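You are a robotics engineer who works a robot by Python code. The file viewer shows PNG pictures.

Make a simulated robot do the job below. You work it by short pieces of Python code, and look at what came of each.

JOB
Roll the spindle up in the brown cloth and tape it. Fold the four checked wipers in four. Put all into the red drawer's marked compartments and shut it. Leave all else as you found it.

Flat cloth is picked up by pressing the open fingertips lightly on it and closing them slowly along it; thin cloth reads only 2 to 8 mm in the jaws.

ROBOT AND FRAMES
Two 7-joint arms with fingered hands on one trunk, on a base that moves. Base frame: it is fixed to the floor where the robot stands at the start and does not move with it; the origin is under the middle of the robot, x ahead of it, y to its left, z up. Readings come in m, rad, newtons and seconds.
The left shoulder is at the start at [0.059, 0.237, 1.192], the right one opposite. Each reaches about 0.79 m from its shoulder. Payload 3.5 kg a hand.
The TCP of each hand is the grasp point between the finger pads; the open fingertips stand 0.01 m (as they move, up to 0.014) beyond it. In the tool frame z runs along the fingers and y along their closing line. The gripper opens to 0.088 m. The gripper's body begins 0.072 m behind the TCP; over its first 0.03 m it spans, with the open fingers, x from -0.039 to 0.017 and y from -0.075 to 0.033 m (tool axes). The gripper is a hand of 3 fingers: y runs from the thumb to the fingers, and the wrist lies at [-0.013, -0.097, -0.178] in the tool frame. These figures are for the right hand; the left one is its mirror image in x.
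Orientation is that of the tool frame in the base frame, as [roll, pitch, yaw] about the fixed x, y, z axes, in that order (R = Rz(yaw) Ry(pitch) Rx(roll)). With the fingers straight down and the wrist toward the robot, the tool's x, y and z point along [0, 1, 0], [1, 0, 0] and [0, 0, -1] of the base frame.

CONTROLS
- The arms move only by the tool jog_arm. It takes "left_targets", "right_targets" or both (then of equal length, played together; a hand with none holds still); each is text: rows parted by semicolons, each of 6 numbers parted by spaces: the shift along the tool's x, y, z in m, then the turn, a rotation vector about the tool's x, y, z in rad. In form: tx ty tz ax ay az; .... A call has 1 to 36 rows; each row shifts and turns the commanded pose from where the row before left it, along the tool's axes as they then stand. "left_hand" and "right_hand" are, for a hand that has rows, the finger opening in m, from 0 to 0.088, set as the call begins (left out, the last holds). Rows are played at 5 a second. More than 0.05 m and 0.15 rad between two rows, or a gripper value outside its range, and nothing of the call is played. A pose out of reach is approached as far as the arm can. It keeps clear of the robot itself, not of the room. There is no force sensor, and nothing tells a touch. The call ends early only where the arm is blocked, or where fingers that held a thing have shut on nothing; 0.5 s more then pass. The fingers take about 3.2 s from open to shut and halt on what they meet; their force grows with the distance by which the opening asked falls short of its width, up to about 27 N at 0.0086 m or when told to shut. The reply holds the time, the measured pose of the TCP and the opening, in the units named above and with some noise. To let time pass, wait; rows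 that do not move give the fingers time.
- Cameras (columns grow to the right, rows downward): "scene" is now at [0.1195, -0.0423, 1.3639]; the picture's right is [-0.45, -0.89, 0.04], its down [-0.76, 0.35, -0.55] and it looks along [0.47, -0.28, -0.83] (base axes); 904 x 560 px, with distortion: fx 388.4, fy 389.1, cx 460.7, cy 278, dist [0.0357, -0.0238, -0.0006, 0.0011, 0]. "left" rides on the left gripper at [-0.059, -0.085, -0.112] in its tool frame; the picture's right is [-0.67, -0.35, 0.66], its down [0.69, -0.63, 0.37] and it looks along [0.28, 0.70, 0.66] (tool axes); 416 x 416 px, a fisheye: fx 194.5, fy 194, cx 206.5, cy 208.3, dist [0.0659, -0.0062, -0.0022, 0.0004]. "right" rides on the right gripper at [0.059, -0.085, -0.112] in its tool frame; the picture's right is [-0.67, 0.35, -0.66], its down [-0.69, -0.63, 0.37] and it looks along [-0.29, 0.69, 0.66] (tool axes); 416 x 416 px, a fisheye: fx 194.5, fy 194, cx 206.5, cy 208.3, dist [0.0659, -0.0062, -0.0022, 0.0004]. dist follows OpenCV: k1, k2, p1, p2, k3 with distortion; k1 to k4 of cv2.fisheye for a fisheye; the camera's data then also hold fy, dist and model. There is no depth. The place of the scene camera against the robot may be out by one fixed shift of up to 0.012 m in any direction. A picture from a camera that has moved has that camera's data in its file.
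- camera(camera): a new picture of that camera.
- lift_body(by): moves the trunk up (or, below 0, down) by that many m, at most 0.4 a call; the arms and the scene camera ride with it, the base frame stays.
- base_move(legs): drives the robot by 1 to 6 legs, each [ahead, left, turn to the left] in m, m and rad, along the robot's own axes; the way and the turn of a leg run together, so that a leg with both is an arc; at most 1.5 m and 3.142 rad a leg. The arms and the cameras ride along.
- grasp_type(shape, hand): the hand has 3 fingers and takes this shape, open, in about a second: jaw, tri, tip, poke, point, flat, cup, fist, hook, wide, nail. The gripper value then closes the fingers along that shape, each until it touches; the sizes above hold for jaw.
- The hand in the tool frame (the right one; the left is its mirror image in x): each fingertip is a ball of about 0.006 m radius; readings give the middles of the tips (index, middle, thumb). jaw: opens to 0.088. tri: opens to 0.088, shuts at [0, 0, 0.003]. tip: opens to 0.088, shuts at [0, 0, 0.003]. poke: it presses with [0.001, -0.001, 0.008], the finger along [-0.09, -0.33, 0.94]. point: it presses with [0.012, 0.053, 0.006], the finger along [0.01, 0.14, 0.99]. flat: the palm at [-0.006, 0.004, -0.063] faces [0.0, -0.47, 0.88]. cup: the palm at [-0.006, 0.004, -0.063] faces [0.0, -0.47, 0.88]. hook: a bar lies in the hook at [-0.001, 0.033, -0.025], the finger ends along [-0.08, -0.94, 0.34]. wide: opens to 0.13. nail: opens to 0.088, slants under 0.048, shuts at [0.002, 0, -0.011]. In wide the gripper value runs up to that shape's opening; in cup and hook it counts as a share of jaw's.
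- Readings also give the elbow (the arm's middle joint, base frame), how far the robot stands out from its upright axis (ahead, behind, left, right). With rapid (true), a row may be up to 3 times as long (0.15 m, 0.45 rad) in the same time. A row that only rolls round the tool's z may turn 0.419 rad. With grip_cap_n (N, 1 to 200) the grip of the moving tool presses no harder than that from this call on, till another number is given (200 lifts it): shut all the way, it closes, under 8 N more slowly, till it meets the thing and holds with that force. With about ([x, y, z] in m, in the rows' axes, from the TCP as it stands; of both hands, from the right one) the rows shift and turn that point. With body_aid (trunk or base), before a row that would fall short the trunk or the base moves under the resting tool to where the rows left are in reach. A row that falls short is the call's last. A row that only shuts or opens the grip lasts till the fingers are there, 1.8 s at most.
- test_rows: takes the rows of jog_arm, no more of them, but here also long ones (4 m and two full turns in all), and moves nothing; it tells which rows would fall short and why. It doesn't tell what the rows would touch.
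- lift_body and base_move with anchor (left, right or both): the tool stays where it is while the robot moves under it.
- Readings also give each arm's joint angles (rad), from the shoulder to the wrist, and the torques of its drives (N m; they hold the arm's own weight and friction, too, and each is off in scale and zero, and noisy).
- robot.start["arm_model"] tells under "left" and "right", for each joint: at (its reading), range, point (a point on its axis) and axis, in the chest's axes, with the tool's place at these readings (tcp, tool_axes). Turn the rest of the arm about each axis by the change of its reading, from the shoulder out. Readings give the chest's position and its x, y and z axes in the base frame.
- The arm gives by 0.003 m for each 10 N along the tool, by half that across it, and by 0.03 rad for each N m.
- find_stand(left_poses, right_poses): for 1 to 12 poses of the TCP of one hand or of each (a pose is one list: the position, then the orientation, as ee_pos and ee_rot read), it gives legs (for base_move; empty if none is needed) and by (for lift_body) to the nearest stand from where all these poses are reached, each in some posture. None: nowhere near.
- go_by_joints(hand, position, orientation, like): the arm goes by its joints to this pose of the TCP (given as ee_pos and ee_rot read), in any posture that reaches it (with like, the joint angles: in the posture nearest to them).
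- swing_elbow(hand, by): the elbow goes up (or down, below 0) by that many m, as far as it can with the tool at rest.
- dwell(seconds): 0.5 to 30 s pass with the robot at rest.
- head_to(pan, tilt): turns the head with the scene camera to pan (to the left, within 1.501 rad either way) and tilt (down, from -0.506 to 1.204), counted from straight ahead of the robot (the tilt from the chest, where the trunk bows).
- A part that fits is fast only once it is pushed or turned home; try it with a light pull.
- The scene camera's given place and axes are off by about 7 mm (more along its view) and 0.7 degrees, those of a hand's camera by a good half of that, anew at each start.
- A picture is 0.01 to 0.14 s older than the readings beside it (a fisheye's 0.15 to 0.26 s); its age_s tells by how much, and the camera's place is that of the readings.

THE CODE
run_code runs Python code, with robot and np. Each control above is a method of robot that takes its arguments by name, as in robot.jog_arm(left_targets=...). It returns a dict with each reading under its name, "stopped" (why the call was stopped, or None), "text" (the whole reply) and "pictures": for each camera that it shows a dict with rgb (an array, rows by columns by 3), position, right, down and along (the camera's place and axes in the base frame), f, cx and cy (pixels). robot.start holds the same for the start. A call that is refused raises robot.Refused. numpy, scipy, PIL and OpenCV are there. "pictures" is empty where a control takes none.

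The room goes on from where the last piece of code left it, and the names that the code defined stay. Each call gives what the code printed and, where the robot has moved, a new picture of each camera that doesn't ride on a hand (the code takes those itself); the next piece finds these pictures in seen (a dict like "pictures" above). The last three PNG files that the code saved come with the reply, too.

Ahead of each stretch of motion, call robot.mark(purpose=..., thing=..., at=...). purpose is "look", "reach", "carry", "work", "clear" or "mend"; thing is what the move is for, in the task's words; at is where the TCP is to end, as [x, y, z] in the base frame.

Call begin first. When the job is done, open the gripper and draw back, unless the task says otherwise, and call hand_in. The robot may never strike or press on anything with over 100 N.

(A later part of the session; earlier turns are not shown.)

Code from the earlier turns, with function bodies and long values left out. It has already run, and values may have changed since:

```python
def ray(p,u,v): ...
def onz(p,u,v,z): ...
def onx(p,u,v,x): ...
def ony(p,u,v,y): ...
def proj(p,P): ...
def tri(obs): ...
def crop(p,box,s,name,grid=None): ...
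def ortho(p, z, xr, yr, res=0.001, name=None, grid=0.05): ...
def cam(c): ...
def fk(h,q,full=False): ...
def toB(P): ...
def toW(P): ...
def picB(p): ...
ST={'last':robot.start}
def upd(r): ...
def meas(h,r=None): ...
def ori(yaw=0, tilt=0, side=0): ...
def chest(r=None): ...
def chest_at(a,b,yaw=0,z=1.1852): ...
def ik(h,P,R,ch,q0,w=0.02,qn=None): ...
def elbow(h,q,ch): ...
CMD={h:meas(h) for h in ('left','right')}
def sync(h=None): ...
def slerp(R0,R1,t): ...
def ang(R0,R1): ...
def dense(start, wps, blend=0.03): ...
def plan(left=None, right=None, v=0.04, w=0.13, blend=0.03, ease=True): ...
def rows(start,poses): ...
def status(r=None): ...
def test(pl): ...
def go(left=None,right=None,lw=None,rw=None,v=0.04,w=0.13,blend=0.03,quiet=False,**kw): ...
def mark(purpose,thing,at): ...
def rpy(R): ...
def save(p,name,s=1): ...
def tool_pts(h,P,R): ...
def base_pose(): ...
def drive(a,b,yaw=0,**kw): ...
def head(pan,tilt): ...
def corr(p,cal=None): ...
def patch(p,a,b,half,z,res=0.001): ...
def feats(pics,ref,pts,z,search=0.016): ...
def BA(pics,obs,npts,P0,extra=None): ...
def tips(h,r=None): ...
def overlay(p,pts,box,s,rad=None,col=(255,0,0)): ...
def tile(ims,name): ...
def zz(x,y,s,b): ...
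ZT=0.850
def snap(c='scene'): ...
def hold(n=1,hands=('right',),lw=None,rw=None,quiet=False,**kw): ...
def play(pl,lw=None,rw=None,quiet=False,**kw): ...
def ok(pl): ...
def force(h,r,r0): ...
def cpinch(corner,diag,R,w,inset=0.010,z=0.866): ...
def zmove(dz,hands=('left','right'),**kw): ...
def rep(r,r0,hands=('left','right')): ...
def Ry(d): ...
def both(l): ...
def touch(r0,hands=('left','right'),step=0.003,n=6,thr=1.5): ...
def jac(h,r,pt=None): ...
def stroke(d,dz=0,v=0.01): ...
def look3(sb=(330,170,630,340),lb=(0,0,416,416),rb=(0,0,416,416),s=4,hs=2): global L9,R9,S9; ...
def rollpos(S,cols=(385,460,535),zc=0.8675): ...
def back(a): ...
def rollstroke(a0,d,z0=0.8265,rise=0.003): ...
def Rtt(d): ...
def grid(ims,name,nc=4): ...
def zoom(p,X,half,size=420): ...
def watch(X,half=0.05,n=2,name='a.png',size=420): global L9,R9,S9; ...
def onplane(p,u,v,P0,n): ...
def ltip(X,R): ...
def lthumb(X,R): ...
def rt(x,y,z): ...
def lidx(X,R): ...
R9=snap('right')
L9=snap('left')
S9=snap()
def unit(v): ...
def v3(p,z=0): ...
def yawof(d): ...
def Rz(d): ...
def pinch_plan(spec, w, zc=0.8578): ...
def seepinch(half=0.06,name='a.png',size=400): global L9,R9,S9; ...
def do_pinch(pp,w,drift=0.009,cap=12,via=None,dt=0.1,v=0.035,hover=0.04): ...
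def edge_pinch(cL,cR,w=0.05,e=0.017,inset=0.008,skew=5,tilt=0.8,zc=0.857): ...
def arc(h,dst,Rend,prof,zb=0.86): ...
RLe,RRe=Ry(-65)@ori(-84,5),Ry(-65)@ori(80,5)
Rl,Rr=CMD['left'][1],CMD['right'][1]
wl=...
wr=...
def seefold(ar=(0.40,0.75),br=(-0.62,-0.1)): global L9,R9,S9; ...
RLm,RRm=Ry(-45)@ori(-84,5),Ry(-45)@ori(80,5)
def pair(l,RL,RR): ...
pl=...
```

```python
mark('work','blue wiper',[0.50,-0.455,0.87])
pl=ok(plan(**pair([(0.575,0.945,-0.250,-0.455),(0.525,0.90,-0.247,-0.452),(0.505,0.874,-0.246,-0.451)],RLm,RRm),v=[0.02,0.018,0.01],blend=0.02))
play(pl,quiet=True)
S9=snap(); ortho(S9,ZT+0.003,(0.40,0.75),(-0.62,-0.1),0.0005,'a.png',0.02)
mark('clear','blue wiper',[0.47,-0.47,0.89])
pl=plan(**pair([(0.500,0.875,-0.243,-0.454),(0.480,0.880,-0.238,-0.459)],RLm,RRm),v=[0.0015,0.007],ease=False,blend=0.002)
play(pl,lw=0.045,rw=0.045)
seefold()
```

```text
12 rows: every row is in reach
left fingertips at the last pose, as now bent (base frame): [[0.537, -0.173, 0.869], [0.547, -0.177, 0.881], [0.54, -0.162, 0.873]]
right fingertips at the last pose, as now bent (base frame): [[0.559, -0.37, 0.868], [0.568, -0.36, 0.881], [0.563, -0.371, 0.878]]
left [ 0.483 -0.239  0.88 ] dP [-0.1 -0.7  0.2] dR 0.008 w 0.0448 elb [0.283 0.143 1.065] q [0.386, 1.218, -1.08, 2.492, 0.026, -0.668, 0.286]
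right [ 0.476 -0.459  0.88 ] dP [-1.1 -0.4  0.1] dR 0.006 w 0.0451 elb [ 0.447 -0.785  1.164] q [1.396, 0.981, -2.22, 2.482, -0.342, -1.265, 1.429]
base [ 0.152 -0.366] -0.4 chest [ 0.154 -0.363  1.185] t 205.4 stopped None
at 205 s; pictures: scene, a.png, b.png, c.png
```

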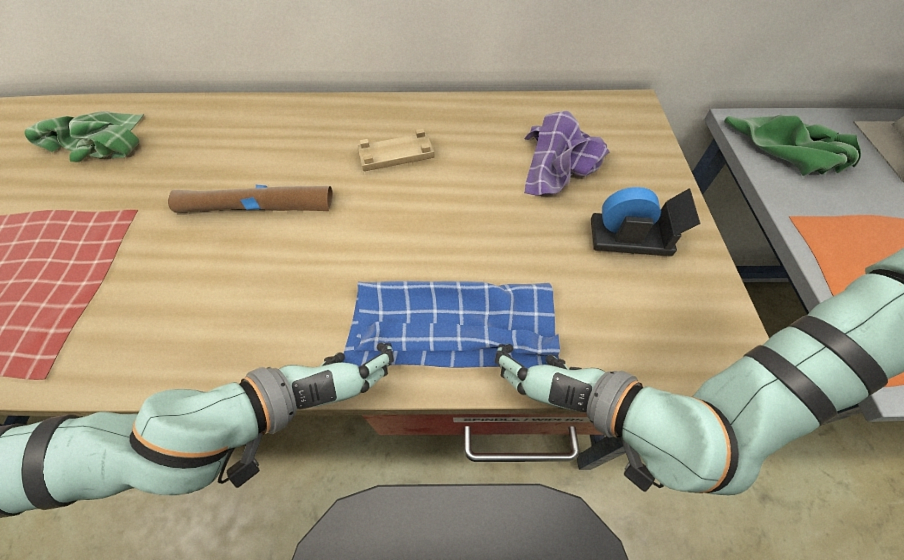

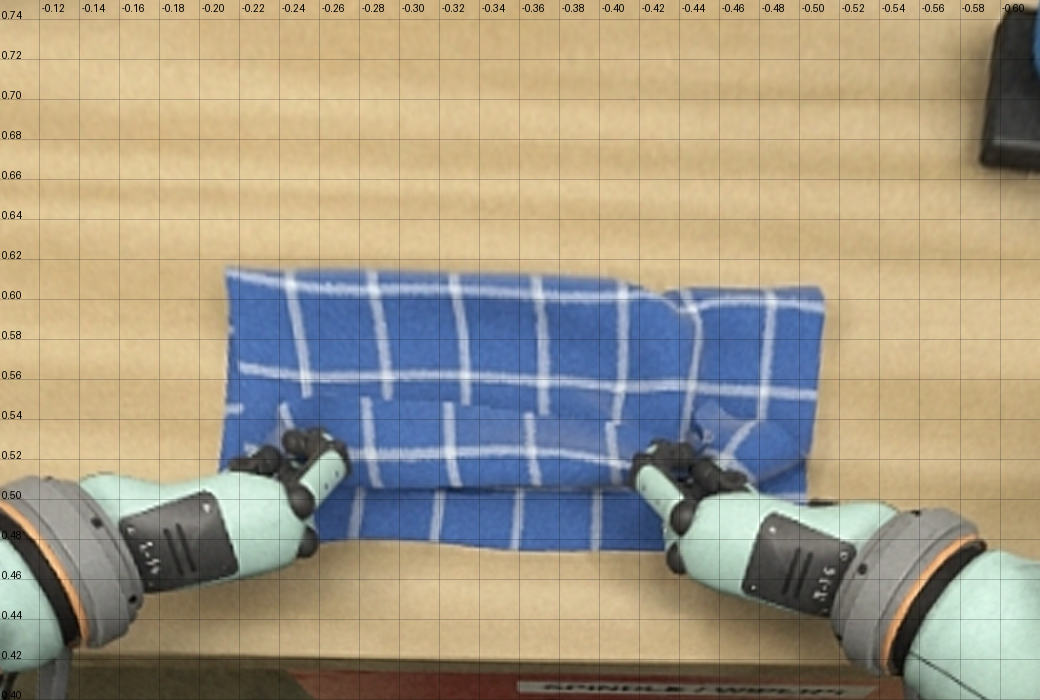

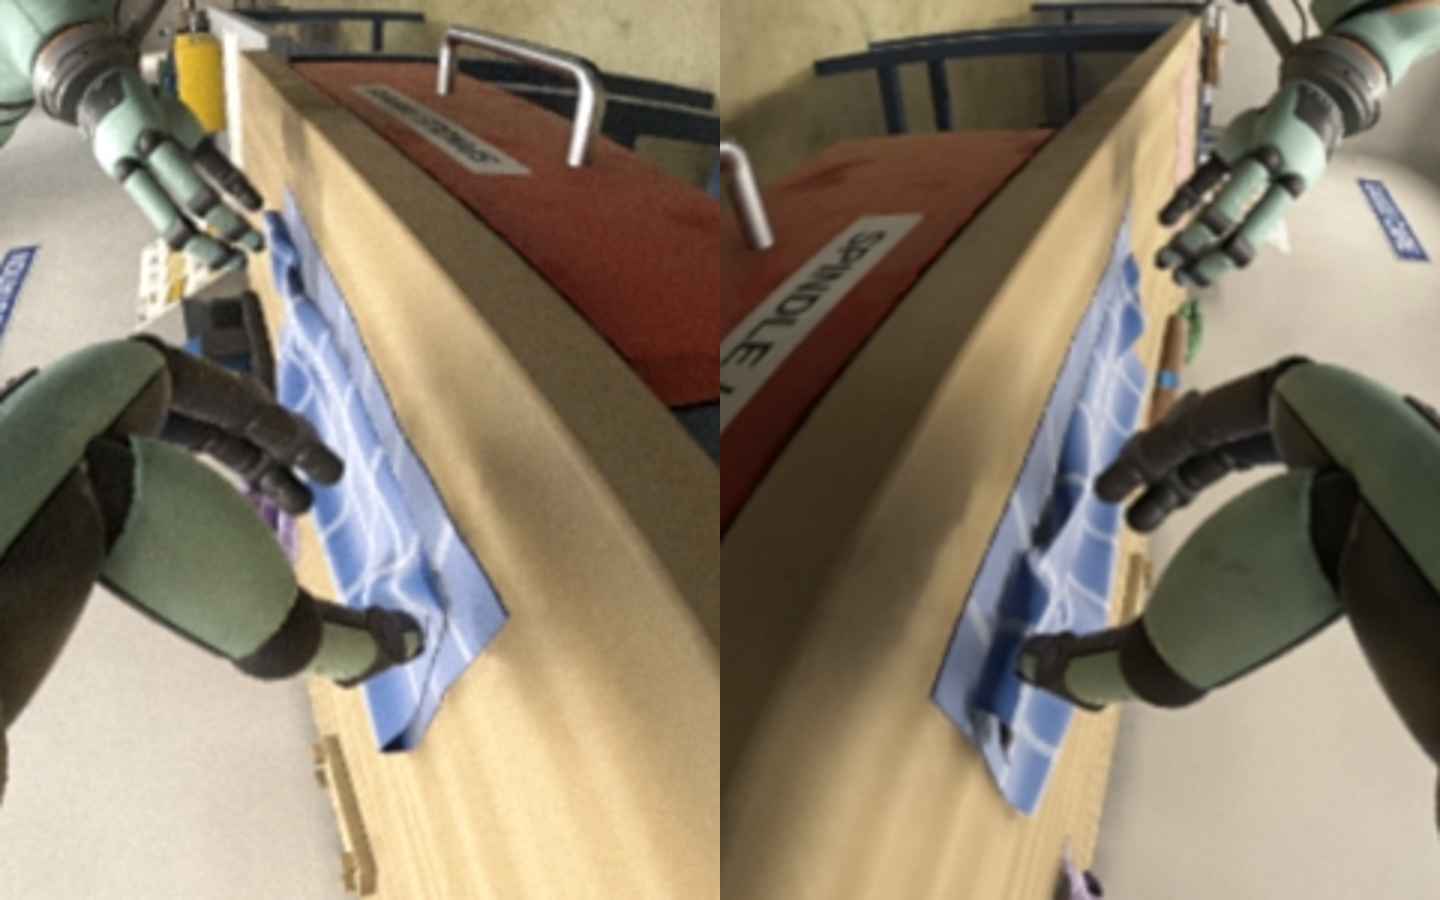

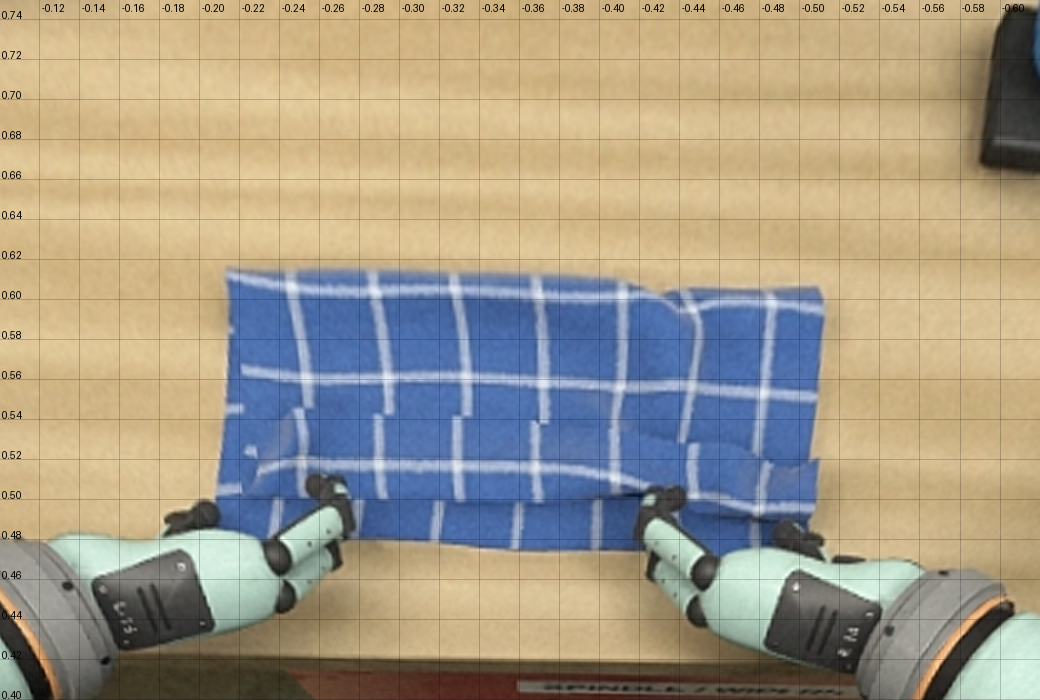

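```python
mark('mend','blue wiper',[0.46,-0.445,0.865])
RLs,RRs=Ry(-18)@ori(-88,1),Ry(-18)@ori(86,1)
wl=[([0.505,-0.26,0.898],slerp(RLm,RLs,0.6)),([0.536,-0.270,0.885],RLs),([0.534,-0.270,0.8640],RLs),([0.462,-0.268,0.8640],RLs),([0.452,-0.268,0.89],RLs)]
wr=[([0.495,-0.45,0.898],slerp(RRm,RRs,0.6)),([0.519,-0.447,0.885],RRs),([0.517,-0.447,0.8640],RRs),([0.455,-0.445,0.8640],RRs),([0.447,-0.445,0.89],RRs)]
pl=ok(plan(left=wl,right=wr,v=[0.015,0.015,0.008,0.010,0.012],blend=0.004))
play(pl,lw=0.07,rw=0.07)
seefold()
```

```text
18 rows: every row is in reach
left fingertips at the last pose, as now bent (base frame): [[0.488, -0.23, 0.886], [0.501, -0.227, 0.891], [0.482, -0.172, 0.887]]
right fingertips at the last pose, as now bent (base frame): [[0.5, -0.348, 0.887], [0.513, -0.347, 0.891], [0.509, -0.406, 0.886]]
left [ 0.453 -0.269  0.89 ] dP [ 0.8 -0.6  0.5] dR 0.001 w 0.0686 elb [0.356 0.115 1.076] q [0.716, 1.121, -1.086, 2.517, 1.005, -1.04, 0.222]
right [ 0.446 -0.446  0.891] dP [-0.6 -0.6  0.7] dR 0.003 w 0.0708 elb [ 0.471 -0.743  1.258] q [1.784, 0.932, -2.257, 2.513, 0.086, -0.777, 1.449]
base [ 0.152 -0.366] -0.4 chest [ 0.155 -0.363  1.184] t 209.5 stopped None
at 210 s; pictures: scene, b.png, c.png
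```

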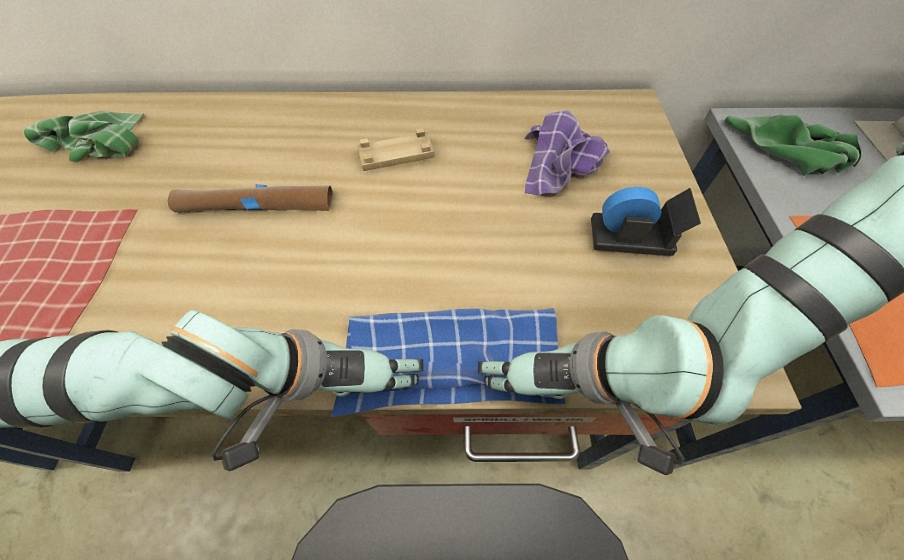

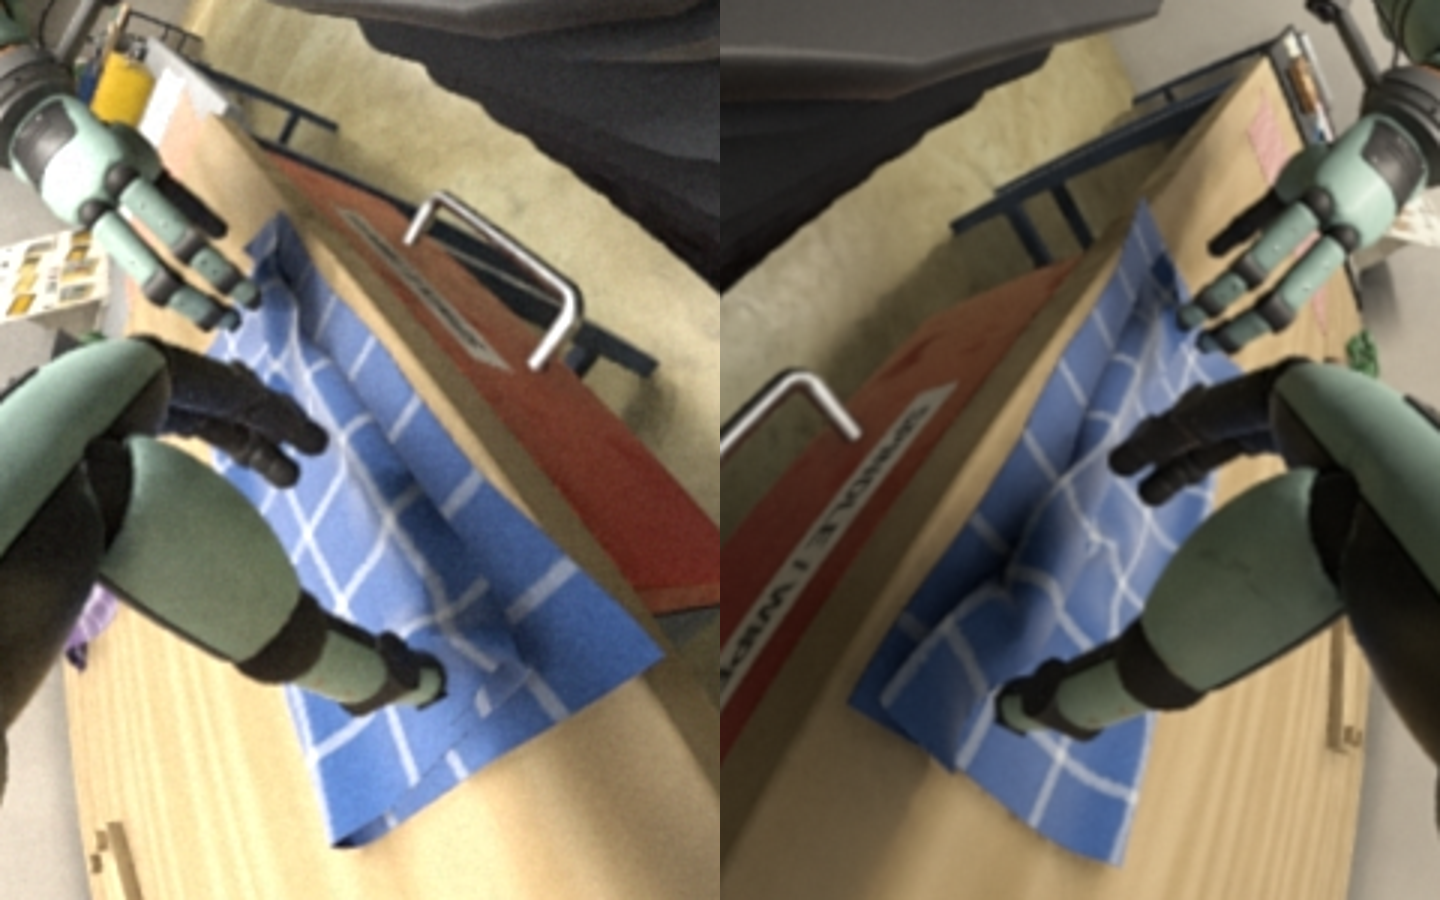

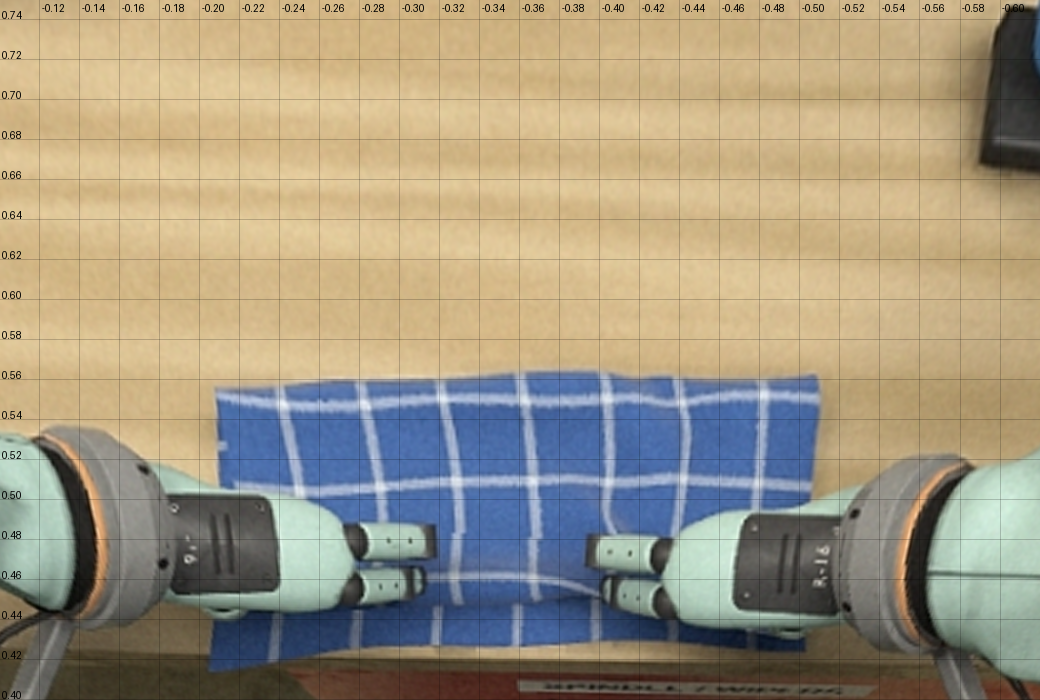

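```python
mark('mend','blue wiper',[0.55,-0.483,0.86])
w=0.032
pp=pinch_plan({'left':((0.552+0.008-0.0225,-0.234),-10,1.5),'right':((0.557+0.008-0.0225,-0.484),10,1.5)},w,zc=0.8578)
via={'left':[(np.array([0.50,-0.25,0.905]),ori(-55,6))],'right':[(np.array([0.50,-0.467,0.905]),ori(55,6))]}
do_pinch(pp,w,drift=0.012,via=via,hover=0.035)
seepinch()
```

```text
14 rows: every row is in reach
left fingertips at the last pose, as now bent (base frame): [[0.607, -0.161, 0.865], [0.607, -0.147, 0.865], [0.524, -0.153, 0.864]]
right fingertips at the last pose, as now bent (base frame): [[0.644, -0.384, 0.864], [0.648, -0.397, 0.865], [0.566, -0.415, 0.863]]
left cmd 0.8578 meas 0.8608 F [-0.3 -0.9  6.6] dt [-1.74  1.07 -1.67 -1.82  0.49 -0.2  -0.02] [0.003 0.003 0.002]
right cmd 0.8578 meas 0.8611 F [-0.8 -0.3  7.7] dt [-1.85 -1.22 -1.69 -0.73  0.6   0.34 -0.05] [0.002 0.002 0.002]
left [ 0.548 -0.236  0.861] dP [-1.4  0.4  3.6] dR 0.006 w 0.0 elb [0.356 0.064 1.002] q [0.595, 0.833, -0.904, 2.29, 0.84, -1.756, 1.662]
right [ 0.554 -0.481  0.861] dP [-0.2  0.5  3.4] dR 0.009 w 0.0006 elb [ 0.478 -0.74   1.21 ] q [1.6, 0.883, -1.993, 2.25, 0.771, -1.337, 2.375]
base [ 0.152 -0.366] -0.4 chest [ 0.152 -0.364  1.184] t 216.9 stopped None
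left cmd 0.8578 meas 0.8614 F [-2.7 -0.5  7.7] dt [-1.75  1.32 -1.47 -2.32  0.17 -0.23 -0.04] [0.001 0.003 0.003]
right cmd 0.8578 meas 0.8612 F [-2.   0.2  7.1] dt [-2.49 -0.65 -1.65 -0.95  0.37  0.04  0.01] [0.001 0.002 0.001]
left [[-0.0055, -0.0024, 0.0011], [0.0101, -0.0022, 0.0025], [0.0003, -0.0149, 0.0027]]
right [[0.004, -0.004, 0.0006], [-0.0079, -0.004, 0.0018], [-0.0014, -0.0159, 0.0014]]
at 217 s; pictures: scene, a.png
```

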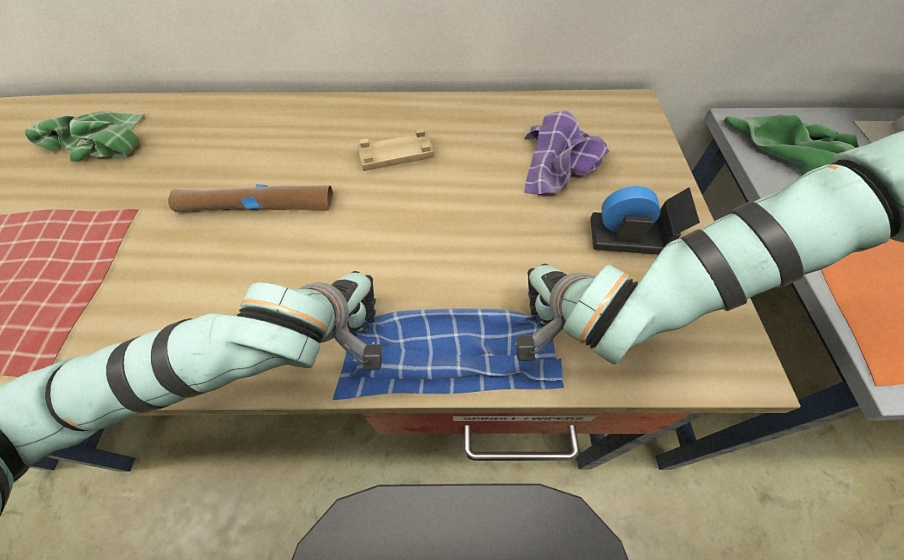

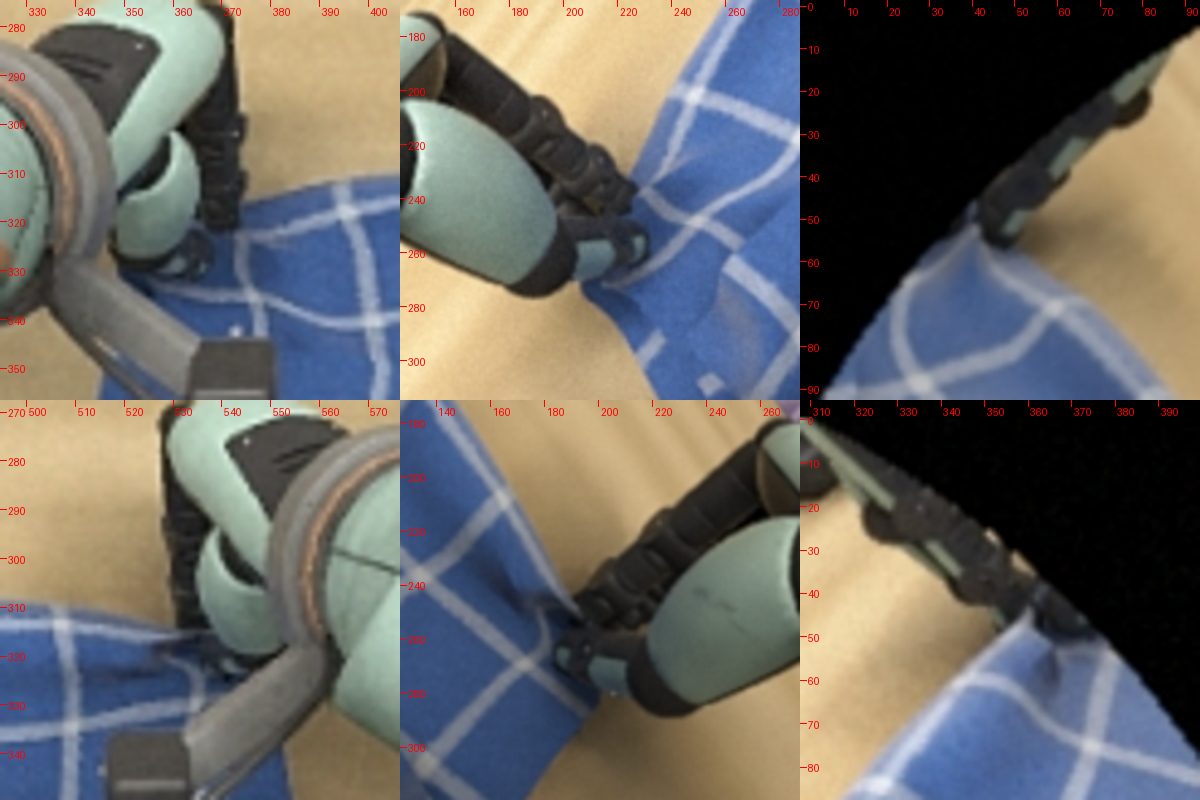

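```python
def pair2(l,yaw=10): return dict(left=[([a-0.003,bl,z],ori(-yaw,t)) for a,z,bl,br,t in l],right=[([a+0.003,br,z],ori(yaw,t)) for a,z,bl,br,t in l])
pl=ok(plan(**pair2([(0.555,0.885,-0.235,-0.482,3)]),v=0.008)); play(pl,quiet=True)
print(ST['last']['left_fingertips'],ST['last']['right_fingertips'])
S9=snap(); crop(S9,(300,240,620,420),3,'a.png',20)
pl=ok(plan(**pair2([(0.58,0.96,-0.233,-0.484,8),(0.66,1.025,-0.232,-0.485,15)],yaw=18),v=0.025)); play(pl)
S9=snap();L9=snap('left');R9=snap('right')
crop(S9,(300,140,620,340),4,'c.png',20)
tile([overlay(L9,[],(100,60,416,400),2.2),overlay(R9,[],(0,60,316,400),2.2)],'b.png')
```

```text
5 rows: every row is in reach
left fingertips at the last pose, as now bent (base frame): [[0.578, -0.157, 0.883], [0.579, -0.142, 0.882], [0.565, -0.152, 0.881]]
right fingertips at the last pose, as now bent (base frame): [[0.618, -0.394, 0.883], [0.622, -0.405, 0.882], [0.608, -0.402, 0.882]]
[[-0.0055, -0.0024, 0.0011], [0.0101, -0.0022, 0.0025], [0.0004, -0.0143, 0.0036]] [[0.004, -0.004, 0.0006], [-0.0079, -0.004, 0.0018], [-0.0004, -0.0153, 0.0016]]
9 rows: every row is in reach
left fingertips at the last pose, as now bent (base frame): [[0.681, -0.138, 1.022], [0.684, -0.123, 1.021], [0.671, -0.131, 1.018]]
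right fingertips at the last pose, as now bent (base frame): [[0.722, -0.382, 1.023], [0.728, -0.392, 1.022], [0.714, -0.39, 1.019]]
left [ 0.657 -0.231  1.025] dP [0.4 0.9 0.1] dR 0.003 w 0.0 elb [0.413 0.074 1.086] q [0.902, 0.953, -0.658, 2.194, 1.114, -1.583, 1.374]
right [ 0.664 -0.485  1.025] dP [ 1.1  0.4 -0.3] dR 0.006 w 0.0 elb [ 0.433 -0.771  1.314] q [1.944, 1.121, -1.936, 2.154, 0.853, -0.935, 1.937]
base [ 0.152 -0.366] -0.4 chest [ 0.155 -0.363  1.185] t 222.1 stopped None
at 223 s; pictures: scene, a.png, c.png, b.png
```

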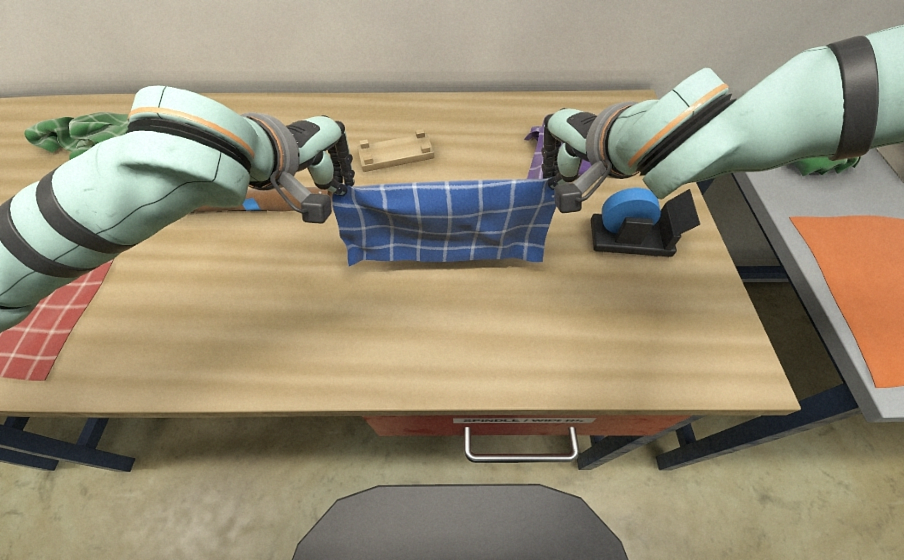

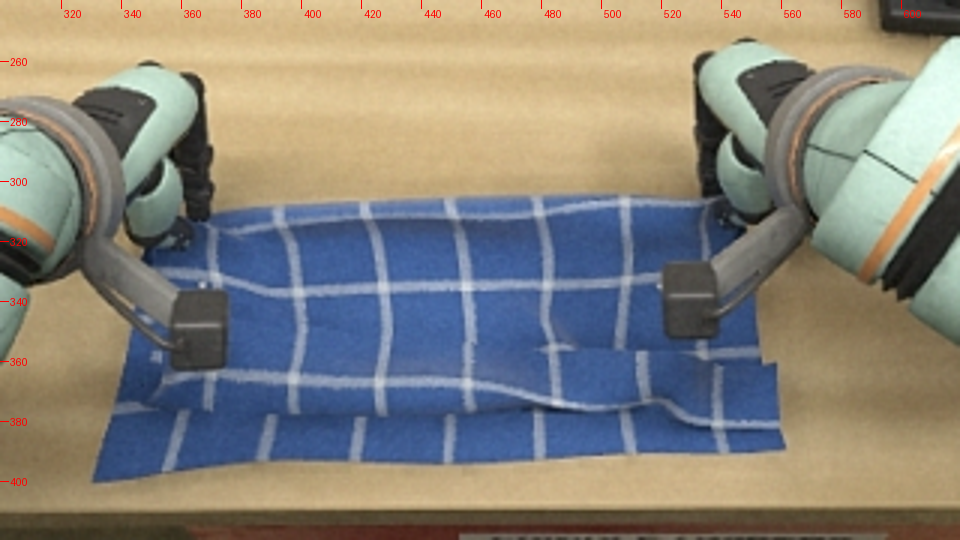

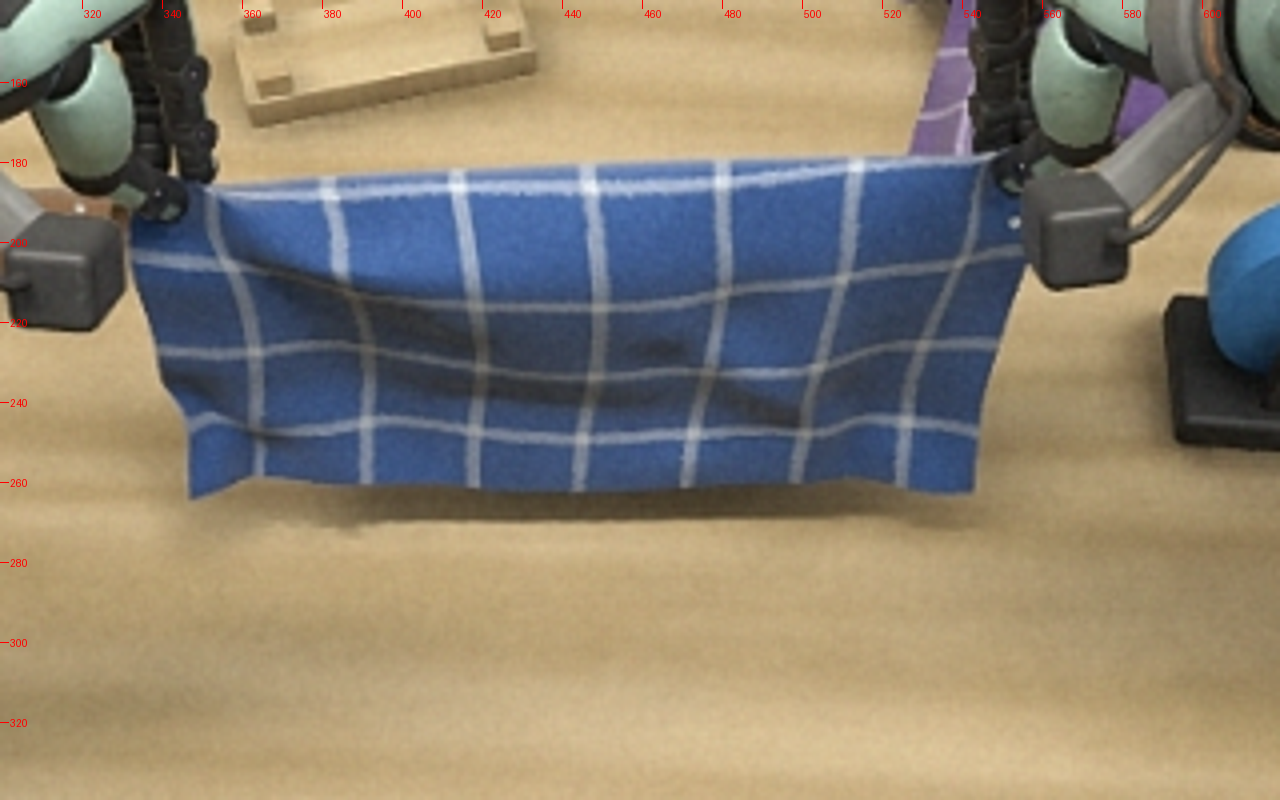

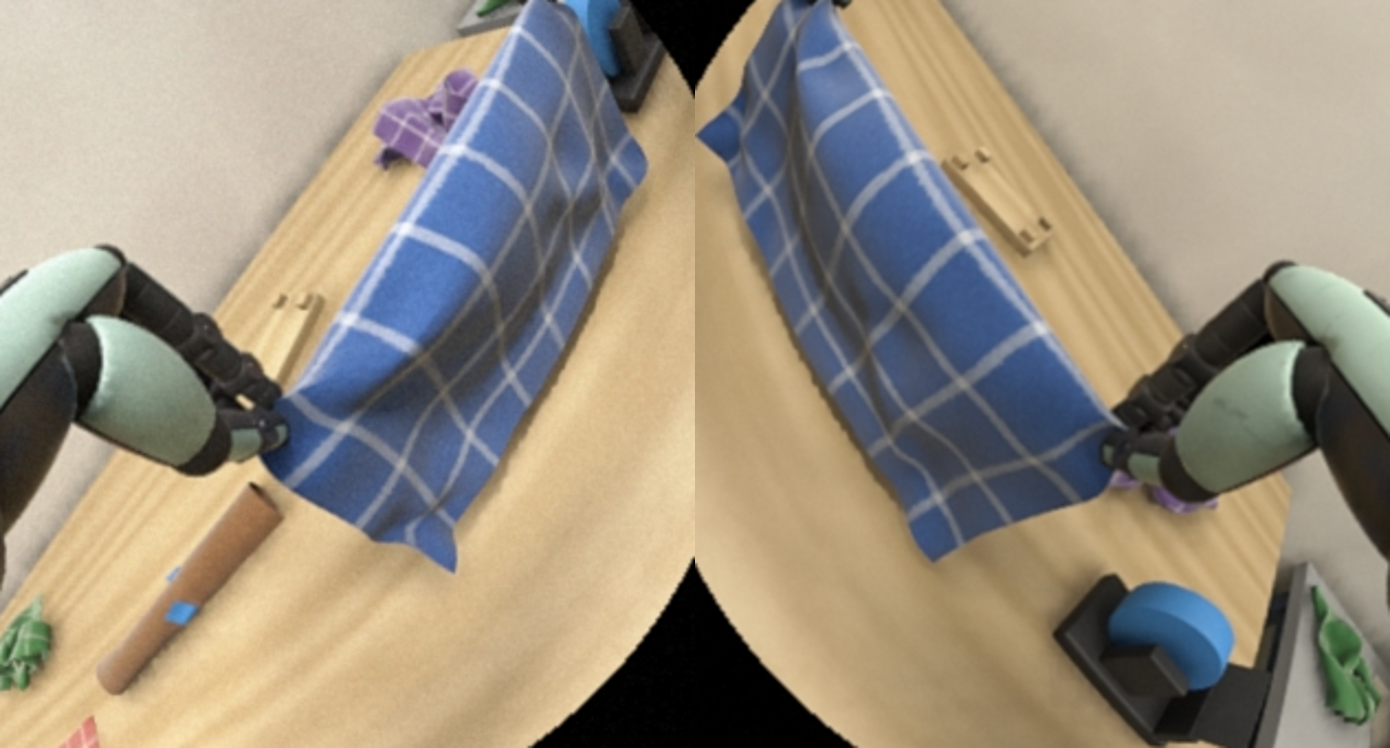

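```python
import inspect, time
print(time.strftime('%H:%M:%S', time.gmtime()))
status()
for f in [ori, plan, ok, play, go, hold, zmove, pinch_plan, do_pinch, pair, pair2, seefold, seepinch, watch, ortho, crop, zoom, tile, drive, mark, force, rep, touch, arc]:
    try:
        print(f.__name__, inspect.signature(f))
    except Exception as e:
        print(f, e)
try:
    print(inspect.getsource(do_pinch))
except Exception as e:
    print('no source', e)
p=snap('scene'); save(p['rgb'],'s.png') if 'rgb' in p else None
```

```text
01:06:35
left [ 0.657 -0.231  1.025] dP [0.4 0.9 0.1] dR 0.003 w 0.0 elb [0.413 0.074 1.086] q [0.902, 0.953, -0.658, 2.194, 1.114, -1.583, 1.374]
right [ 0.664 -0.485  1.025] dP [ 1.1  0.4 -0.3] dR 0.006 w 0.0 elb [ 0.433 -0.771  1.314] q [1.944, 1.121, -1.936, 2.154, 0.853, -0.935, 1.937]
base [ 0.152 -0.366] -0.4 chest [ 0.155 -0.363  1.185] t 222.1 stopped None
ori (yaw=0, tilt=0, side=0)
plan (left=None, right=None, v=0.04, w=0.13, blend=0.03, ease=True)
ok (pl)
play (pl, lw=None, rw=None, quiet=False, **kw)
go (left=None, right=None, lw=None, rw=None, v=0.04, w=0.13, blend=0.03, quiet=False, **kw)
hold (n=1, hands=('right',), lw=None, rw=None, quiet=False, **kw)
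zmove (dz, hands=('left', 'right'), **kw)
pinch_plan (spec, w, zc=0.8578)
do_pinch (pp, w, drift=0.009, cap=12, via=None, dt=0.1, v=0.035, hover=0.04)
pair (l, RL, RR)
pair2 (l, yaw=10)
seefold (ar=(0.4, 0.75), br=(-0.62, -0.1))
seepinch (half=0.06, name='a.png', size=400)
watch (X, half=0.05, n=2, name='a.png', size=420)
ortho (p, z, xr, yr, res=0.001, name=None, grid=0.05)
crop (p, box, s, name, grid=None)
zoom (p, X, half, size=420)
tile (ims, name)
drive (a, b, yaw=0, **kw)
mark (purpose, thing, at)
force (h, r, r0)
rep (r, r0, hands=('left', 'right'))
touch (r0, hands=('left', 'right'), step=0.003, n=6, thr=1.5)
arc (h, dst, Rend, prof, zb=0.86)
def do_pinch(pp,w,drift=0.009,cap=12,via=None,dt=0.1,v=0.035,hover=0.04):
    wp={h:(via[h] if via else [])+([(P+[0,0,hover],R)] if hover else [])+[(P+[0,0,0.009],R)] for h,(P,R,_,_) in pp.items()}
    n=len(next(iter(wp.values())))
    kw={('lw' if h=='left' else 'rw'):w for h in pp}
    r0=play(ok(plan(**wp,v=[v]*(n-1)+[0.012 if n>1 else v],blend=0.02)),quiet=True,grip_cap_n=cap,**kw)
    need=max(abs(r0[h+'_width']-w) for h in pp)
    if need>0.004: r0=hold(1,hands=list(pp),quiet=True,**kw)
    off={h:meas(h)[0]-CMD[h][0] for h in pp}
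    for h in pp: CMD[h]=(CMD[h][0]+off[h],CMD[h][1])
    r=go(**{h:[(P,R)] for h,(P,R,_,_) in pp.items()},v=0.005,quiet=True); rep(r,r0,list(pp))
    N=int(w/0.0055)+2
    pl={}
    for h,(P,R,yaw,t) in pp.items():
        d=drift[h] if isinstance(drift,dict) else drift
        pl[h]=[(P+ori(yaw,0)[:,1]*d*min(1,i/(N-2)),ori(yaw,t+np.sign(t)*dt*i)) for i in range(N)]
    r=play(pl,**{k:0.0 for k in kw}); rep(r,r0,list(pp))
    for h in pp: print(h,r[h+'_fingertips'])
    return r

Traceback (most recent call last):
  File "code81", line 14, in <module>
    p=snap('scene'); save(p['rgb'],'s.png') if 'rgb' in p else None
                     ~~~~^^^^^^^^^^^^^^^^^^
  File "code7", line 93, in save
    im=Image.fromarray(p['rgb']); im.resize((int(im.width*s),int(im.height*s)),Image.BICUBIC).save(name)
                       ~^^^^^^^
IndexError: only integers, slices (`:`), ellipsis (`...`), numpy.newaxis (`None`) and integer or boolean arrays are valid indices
at 224 s; pictures: none, as the robot has not moved
```

```python
save(p,'s.png',1.6) if True else None
```

```text
at 224 s; pictures: s.png
```

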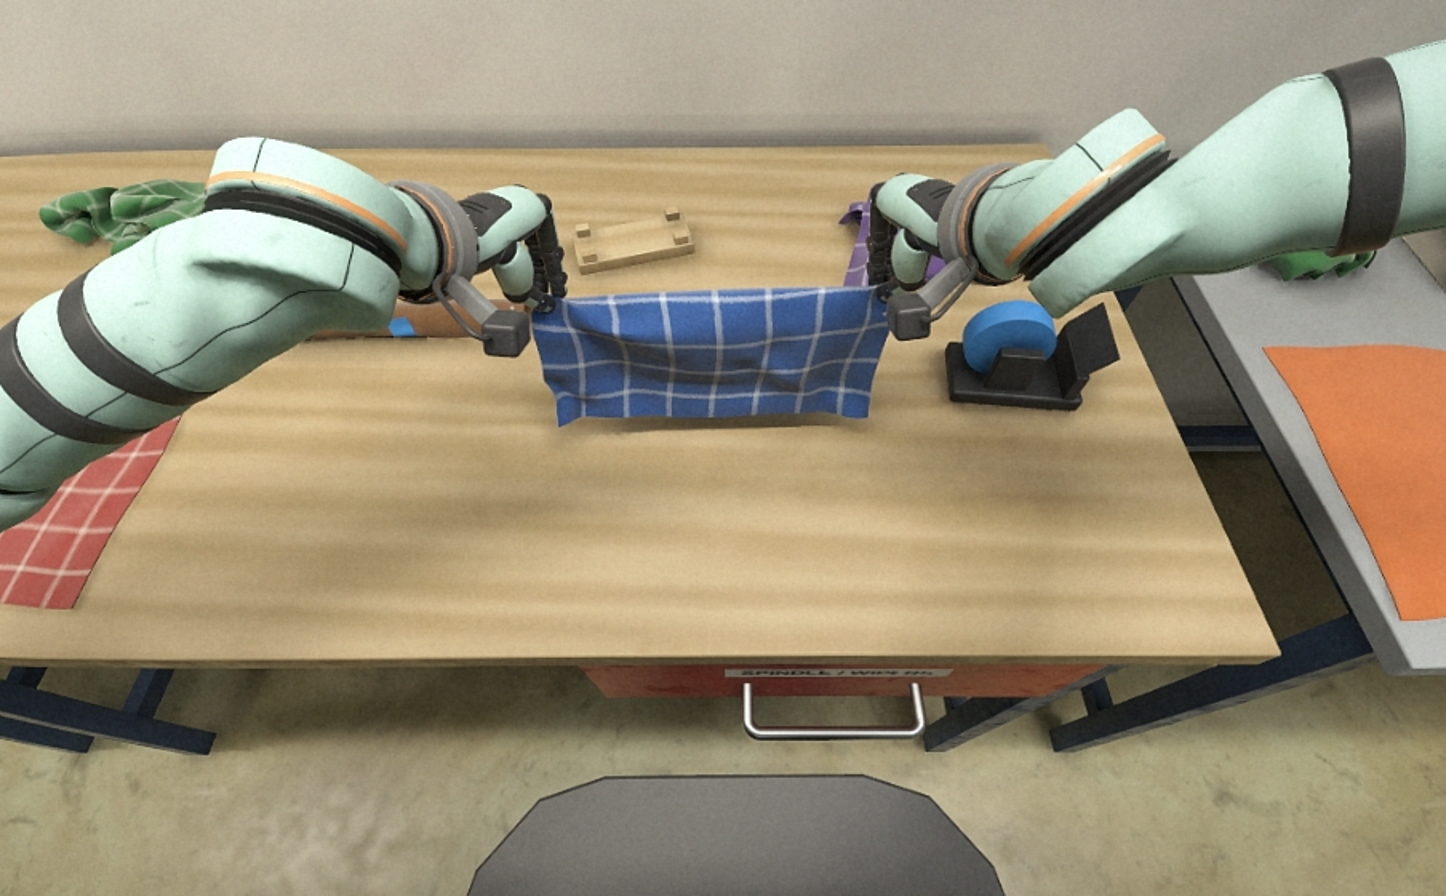

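```python
bl,br=CMD['left'][0][1],CMD['right'][0][1]
wp=dict(left=[],right=[])
for a,z,t,y in [(0.640,1.005,19,17),(0.585,0.952,28,15),(0.530,0.898,37,13),(0.492,0.870,40,12)]:
    wp['left'].append(([a-0.002,bl,z],ori(-y,t))); wp['right'].append(([a+0.002,br,z],ori(y,t)))
pl=plan(**wp,v=0.018,w=0.08)
r=test(pl); print(r['text'][:600]); print(len(pl['left']))
for h in ('left','right'):
    q=np.array(ST['last'][h+'_joints']) if h+'_joints' in ST['last'] else None
print([k for k in ST['last'].keys()])
```

```text
14 rows: every row is in reach
left fingertips at the last pose, as now bent (base frame): [[0.518, -0.163, 0.867], [0.52, -0.148, 0.867], [0.509, -0.158, 0.858]]
right fingertips at the last pose, as now bent (base frame): [[0.556, -0.406, 0.866], [0.561, -0.417, 0.865], [0.55, -0.412, 0.858]]
every row is in reach
left fingertips at the last pose, as now bent (base frame): [[0.518, -0.163, 0.867], [0.52, -0.148, 0.867], [0.509, -0.158, 0.858]]
right fingertips at the last pose, as now bent (base frame): [[0.556, -0.406, 0.866], [0.561, -0.417, 0.865], [0.55, -0.412, 0.858]]
14
['stopped', 'text', 'time_s', 'left_ee_pos', 'left_ee_rot', 'left_width', 'left_shape', 'left_fingertips', 'left_joint angles', 'left_joint torques', 'left_elbow', 'right_ee_pos', 'right_ee_rot', 'right_width', 'right_shape', 'right_fingertips', 'right_joint angles', 'right_joint torques', 'right_elbow', "left joints allow a turn about the tool's z of", "right joints allow a turn about the tool's z of", 'trunk travel left (down, up)', 'robot x, y, heading', 'stands out', 'chest position', 'chest axes', 'head pan, tilt', 'pictures']
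at 224 s; pictures: scene
```

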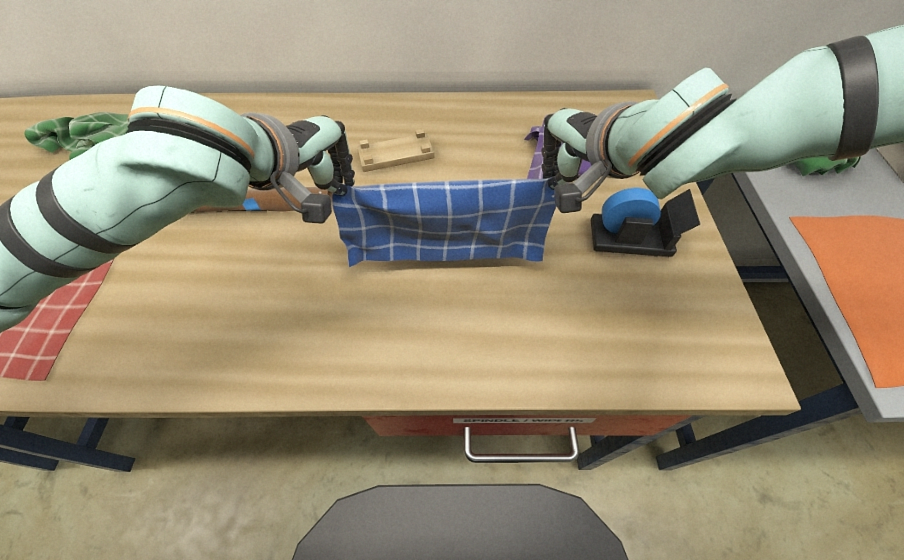

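```python
for h in wp: wp[h][-1][0][2]=0.873
mark('work','blue checked wiper',[0.492,(bl+br)/2,0.873])
play(ok(plan(**wp,v=0.018,w=0.08)))
seefold()
```

```text
14 rows: every row is in reach
left fingertips at the last pose, as now bent (base frame): [[0.518, -0.163, 0.87], [0.52, -0.148, 0.87], [0.51, -0.158, 0.862]]
right fingertips at the last pose, as now bent (base frame): [[0.556, -0.405, 0.869], [0.561, -0.416, 0.868], [0.55, -0.412, 0.861]]
left [ 0.49  -0.232  0.873] dP [-0.3 -0.1  0.4] dR 0.006 w 0.0 elb [0.207 0.088 0.966] q [0.061, 0.862, -1.03, 2.414, -0.578, -1.246, 1.738]
right [ 0.495 -0.484  0.873] dP [ 0.7  0.5 -0.2] dR 0.004 w 0.0 elb [ 0.407 -0.786  1.057] q [0.976, 0.873, -1.955, 2.388, -0.079, -2.091, 2.621]
base [ 0.152 -0.366] -0.4 chest [ 0.153 -0.363  1.184] t 226.8 stopped None
at 228 s; pictures: scene, b.png, c.png
```

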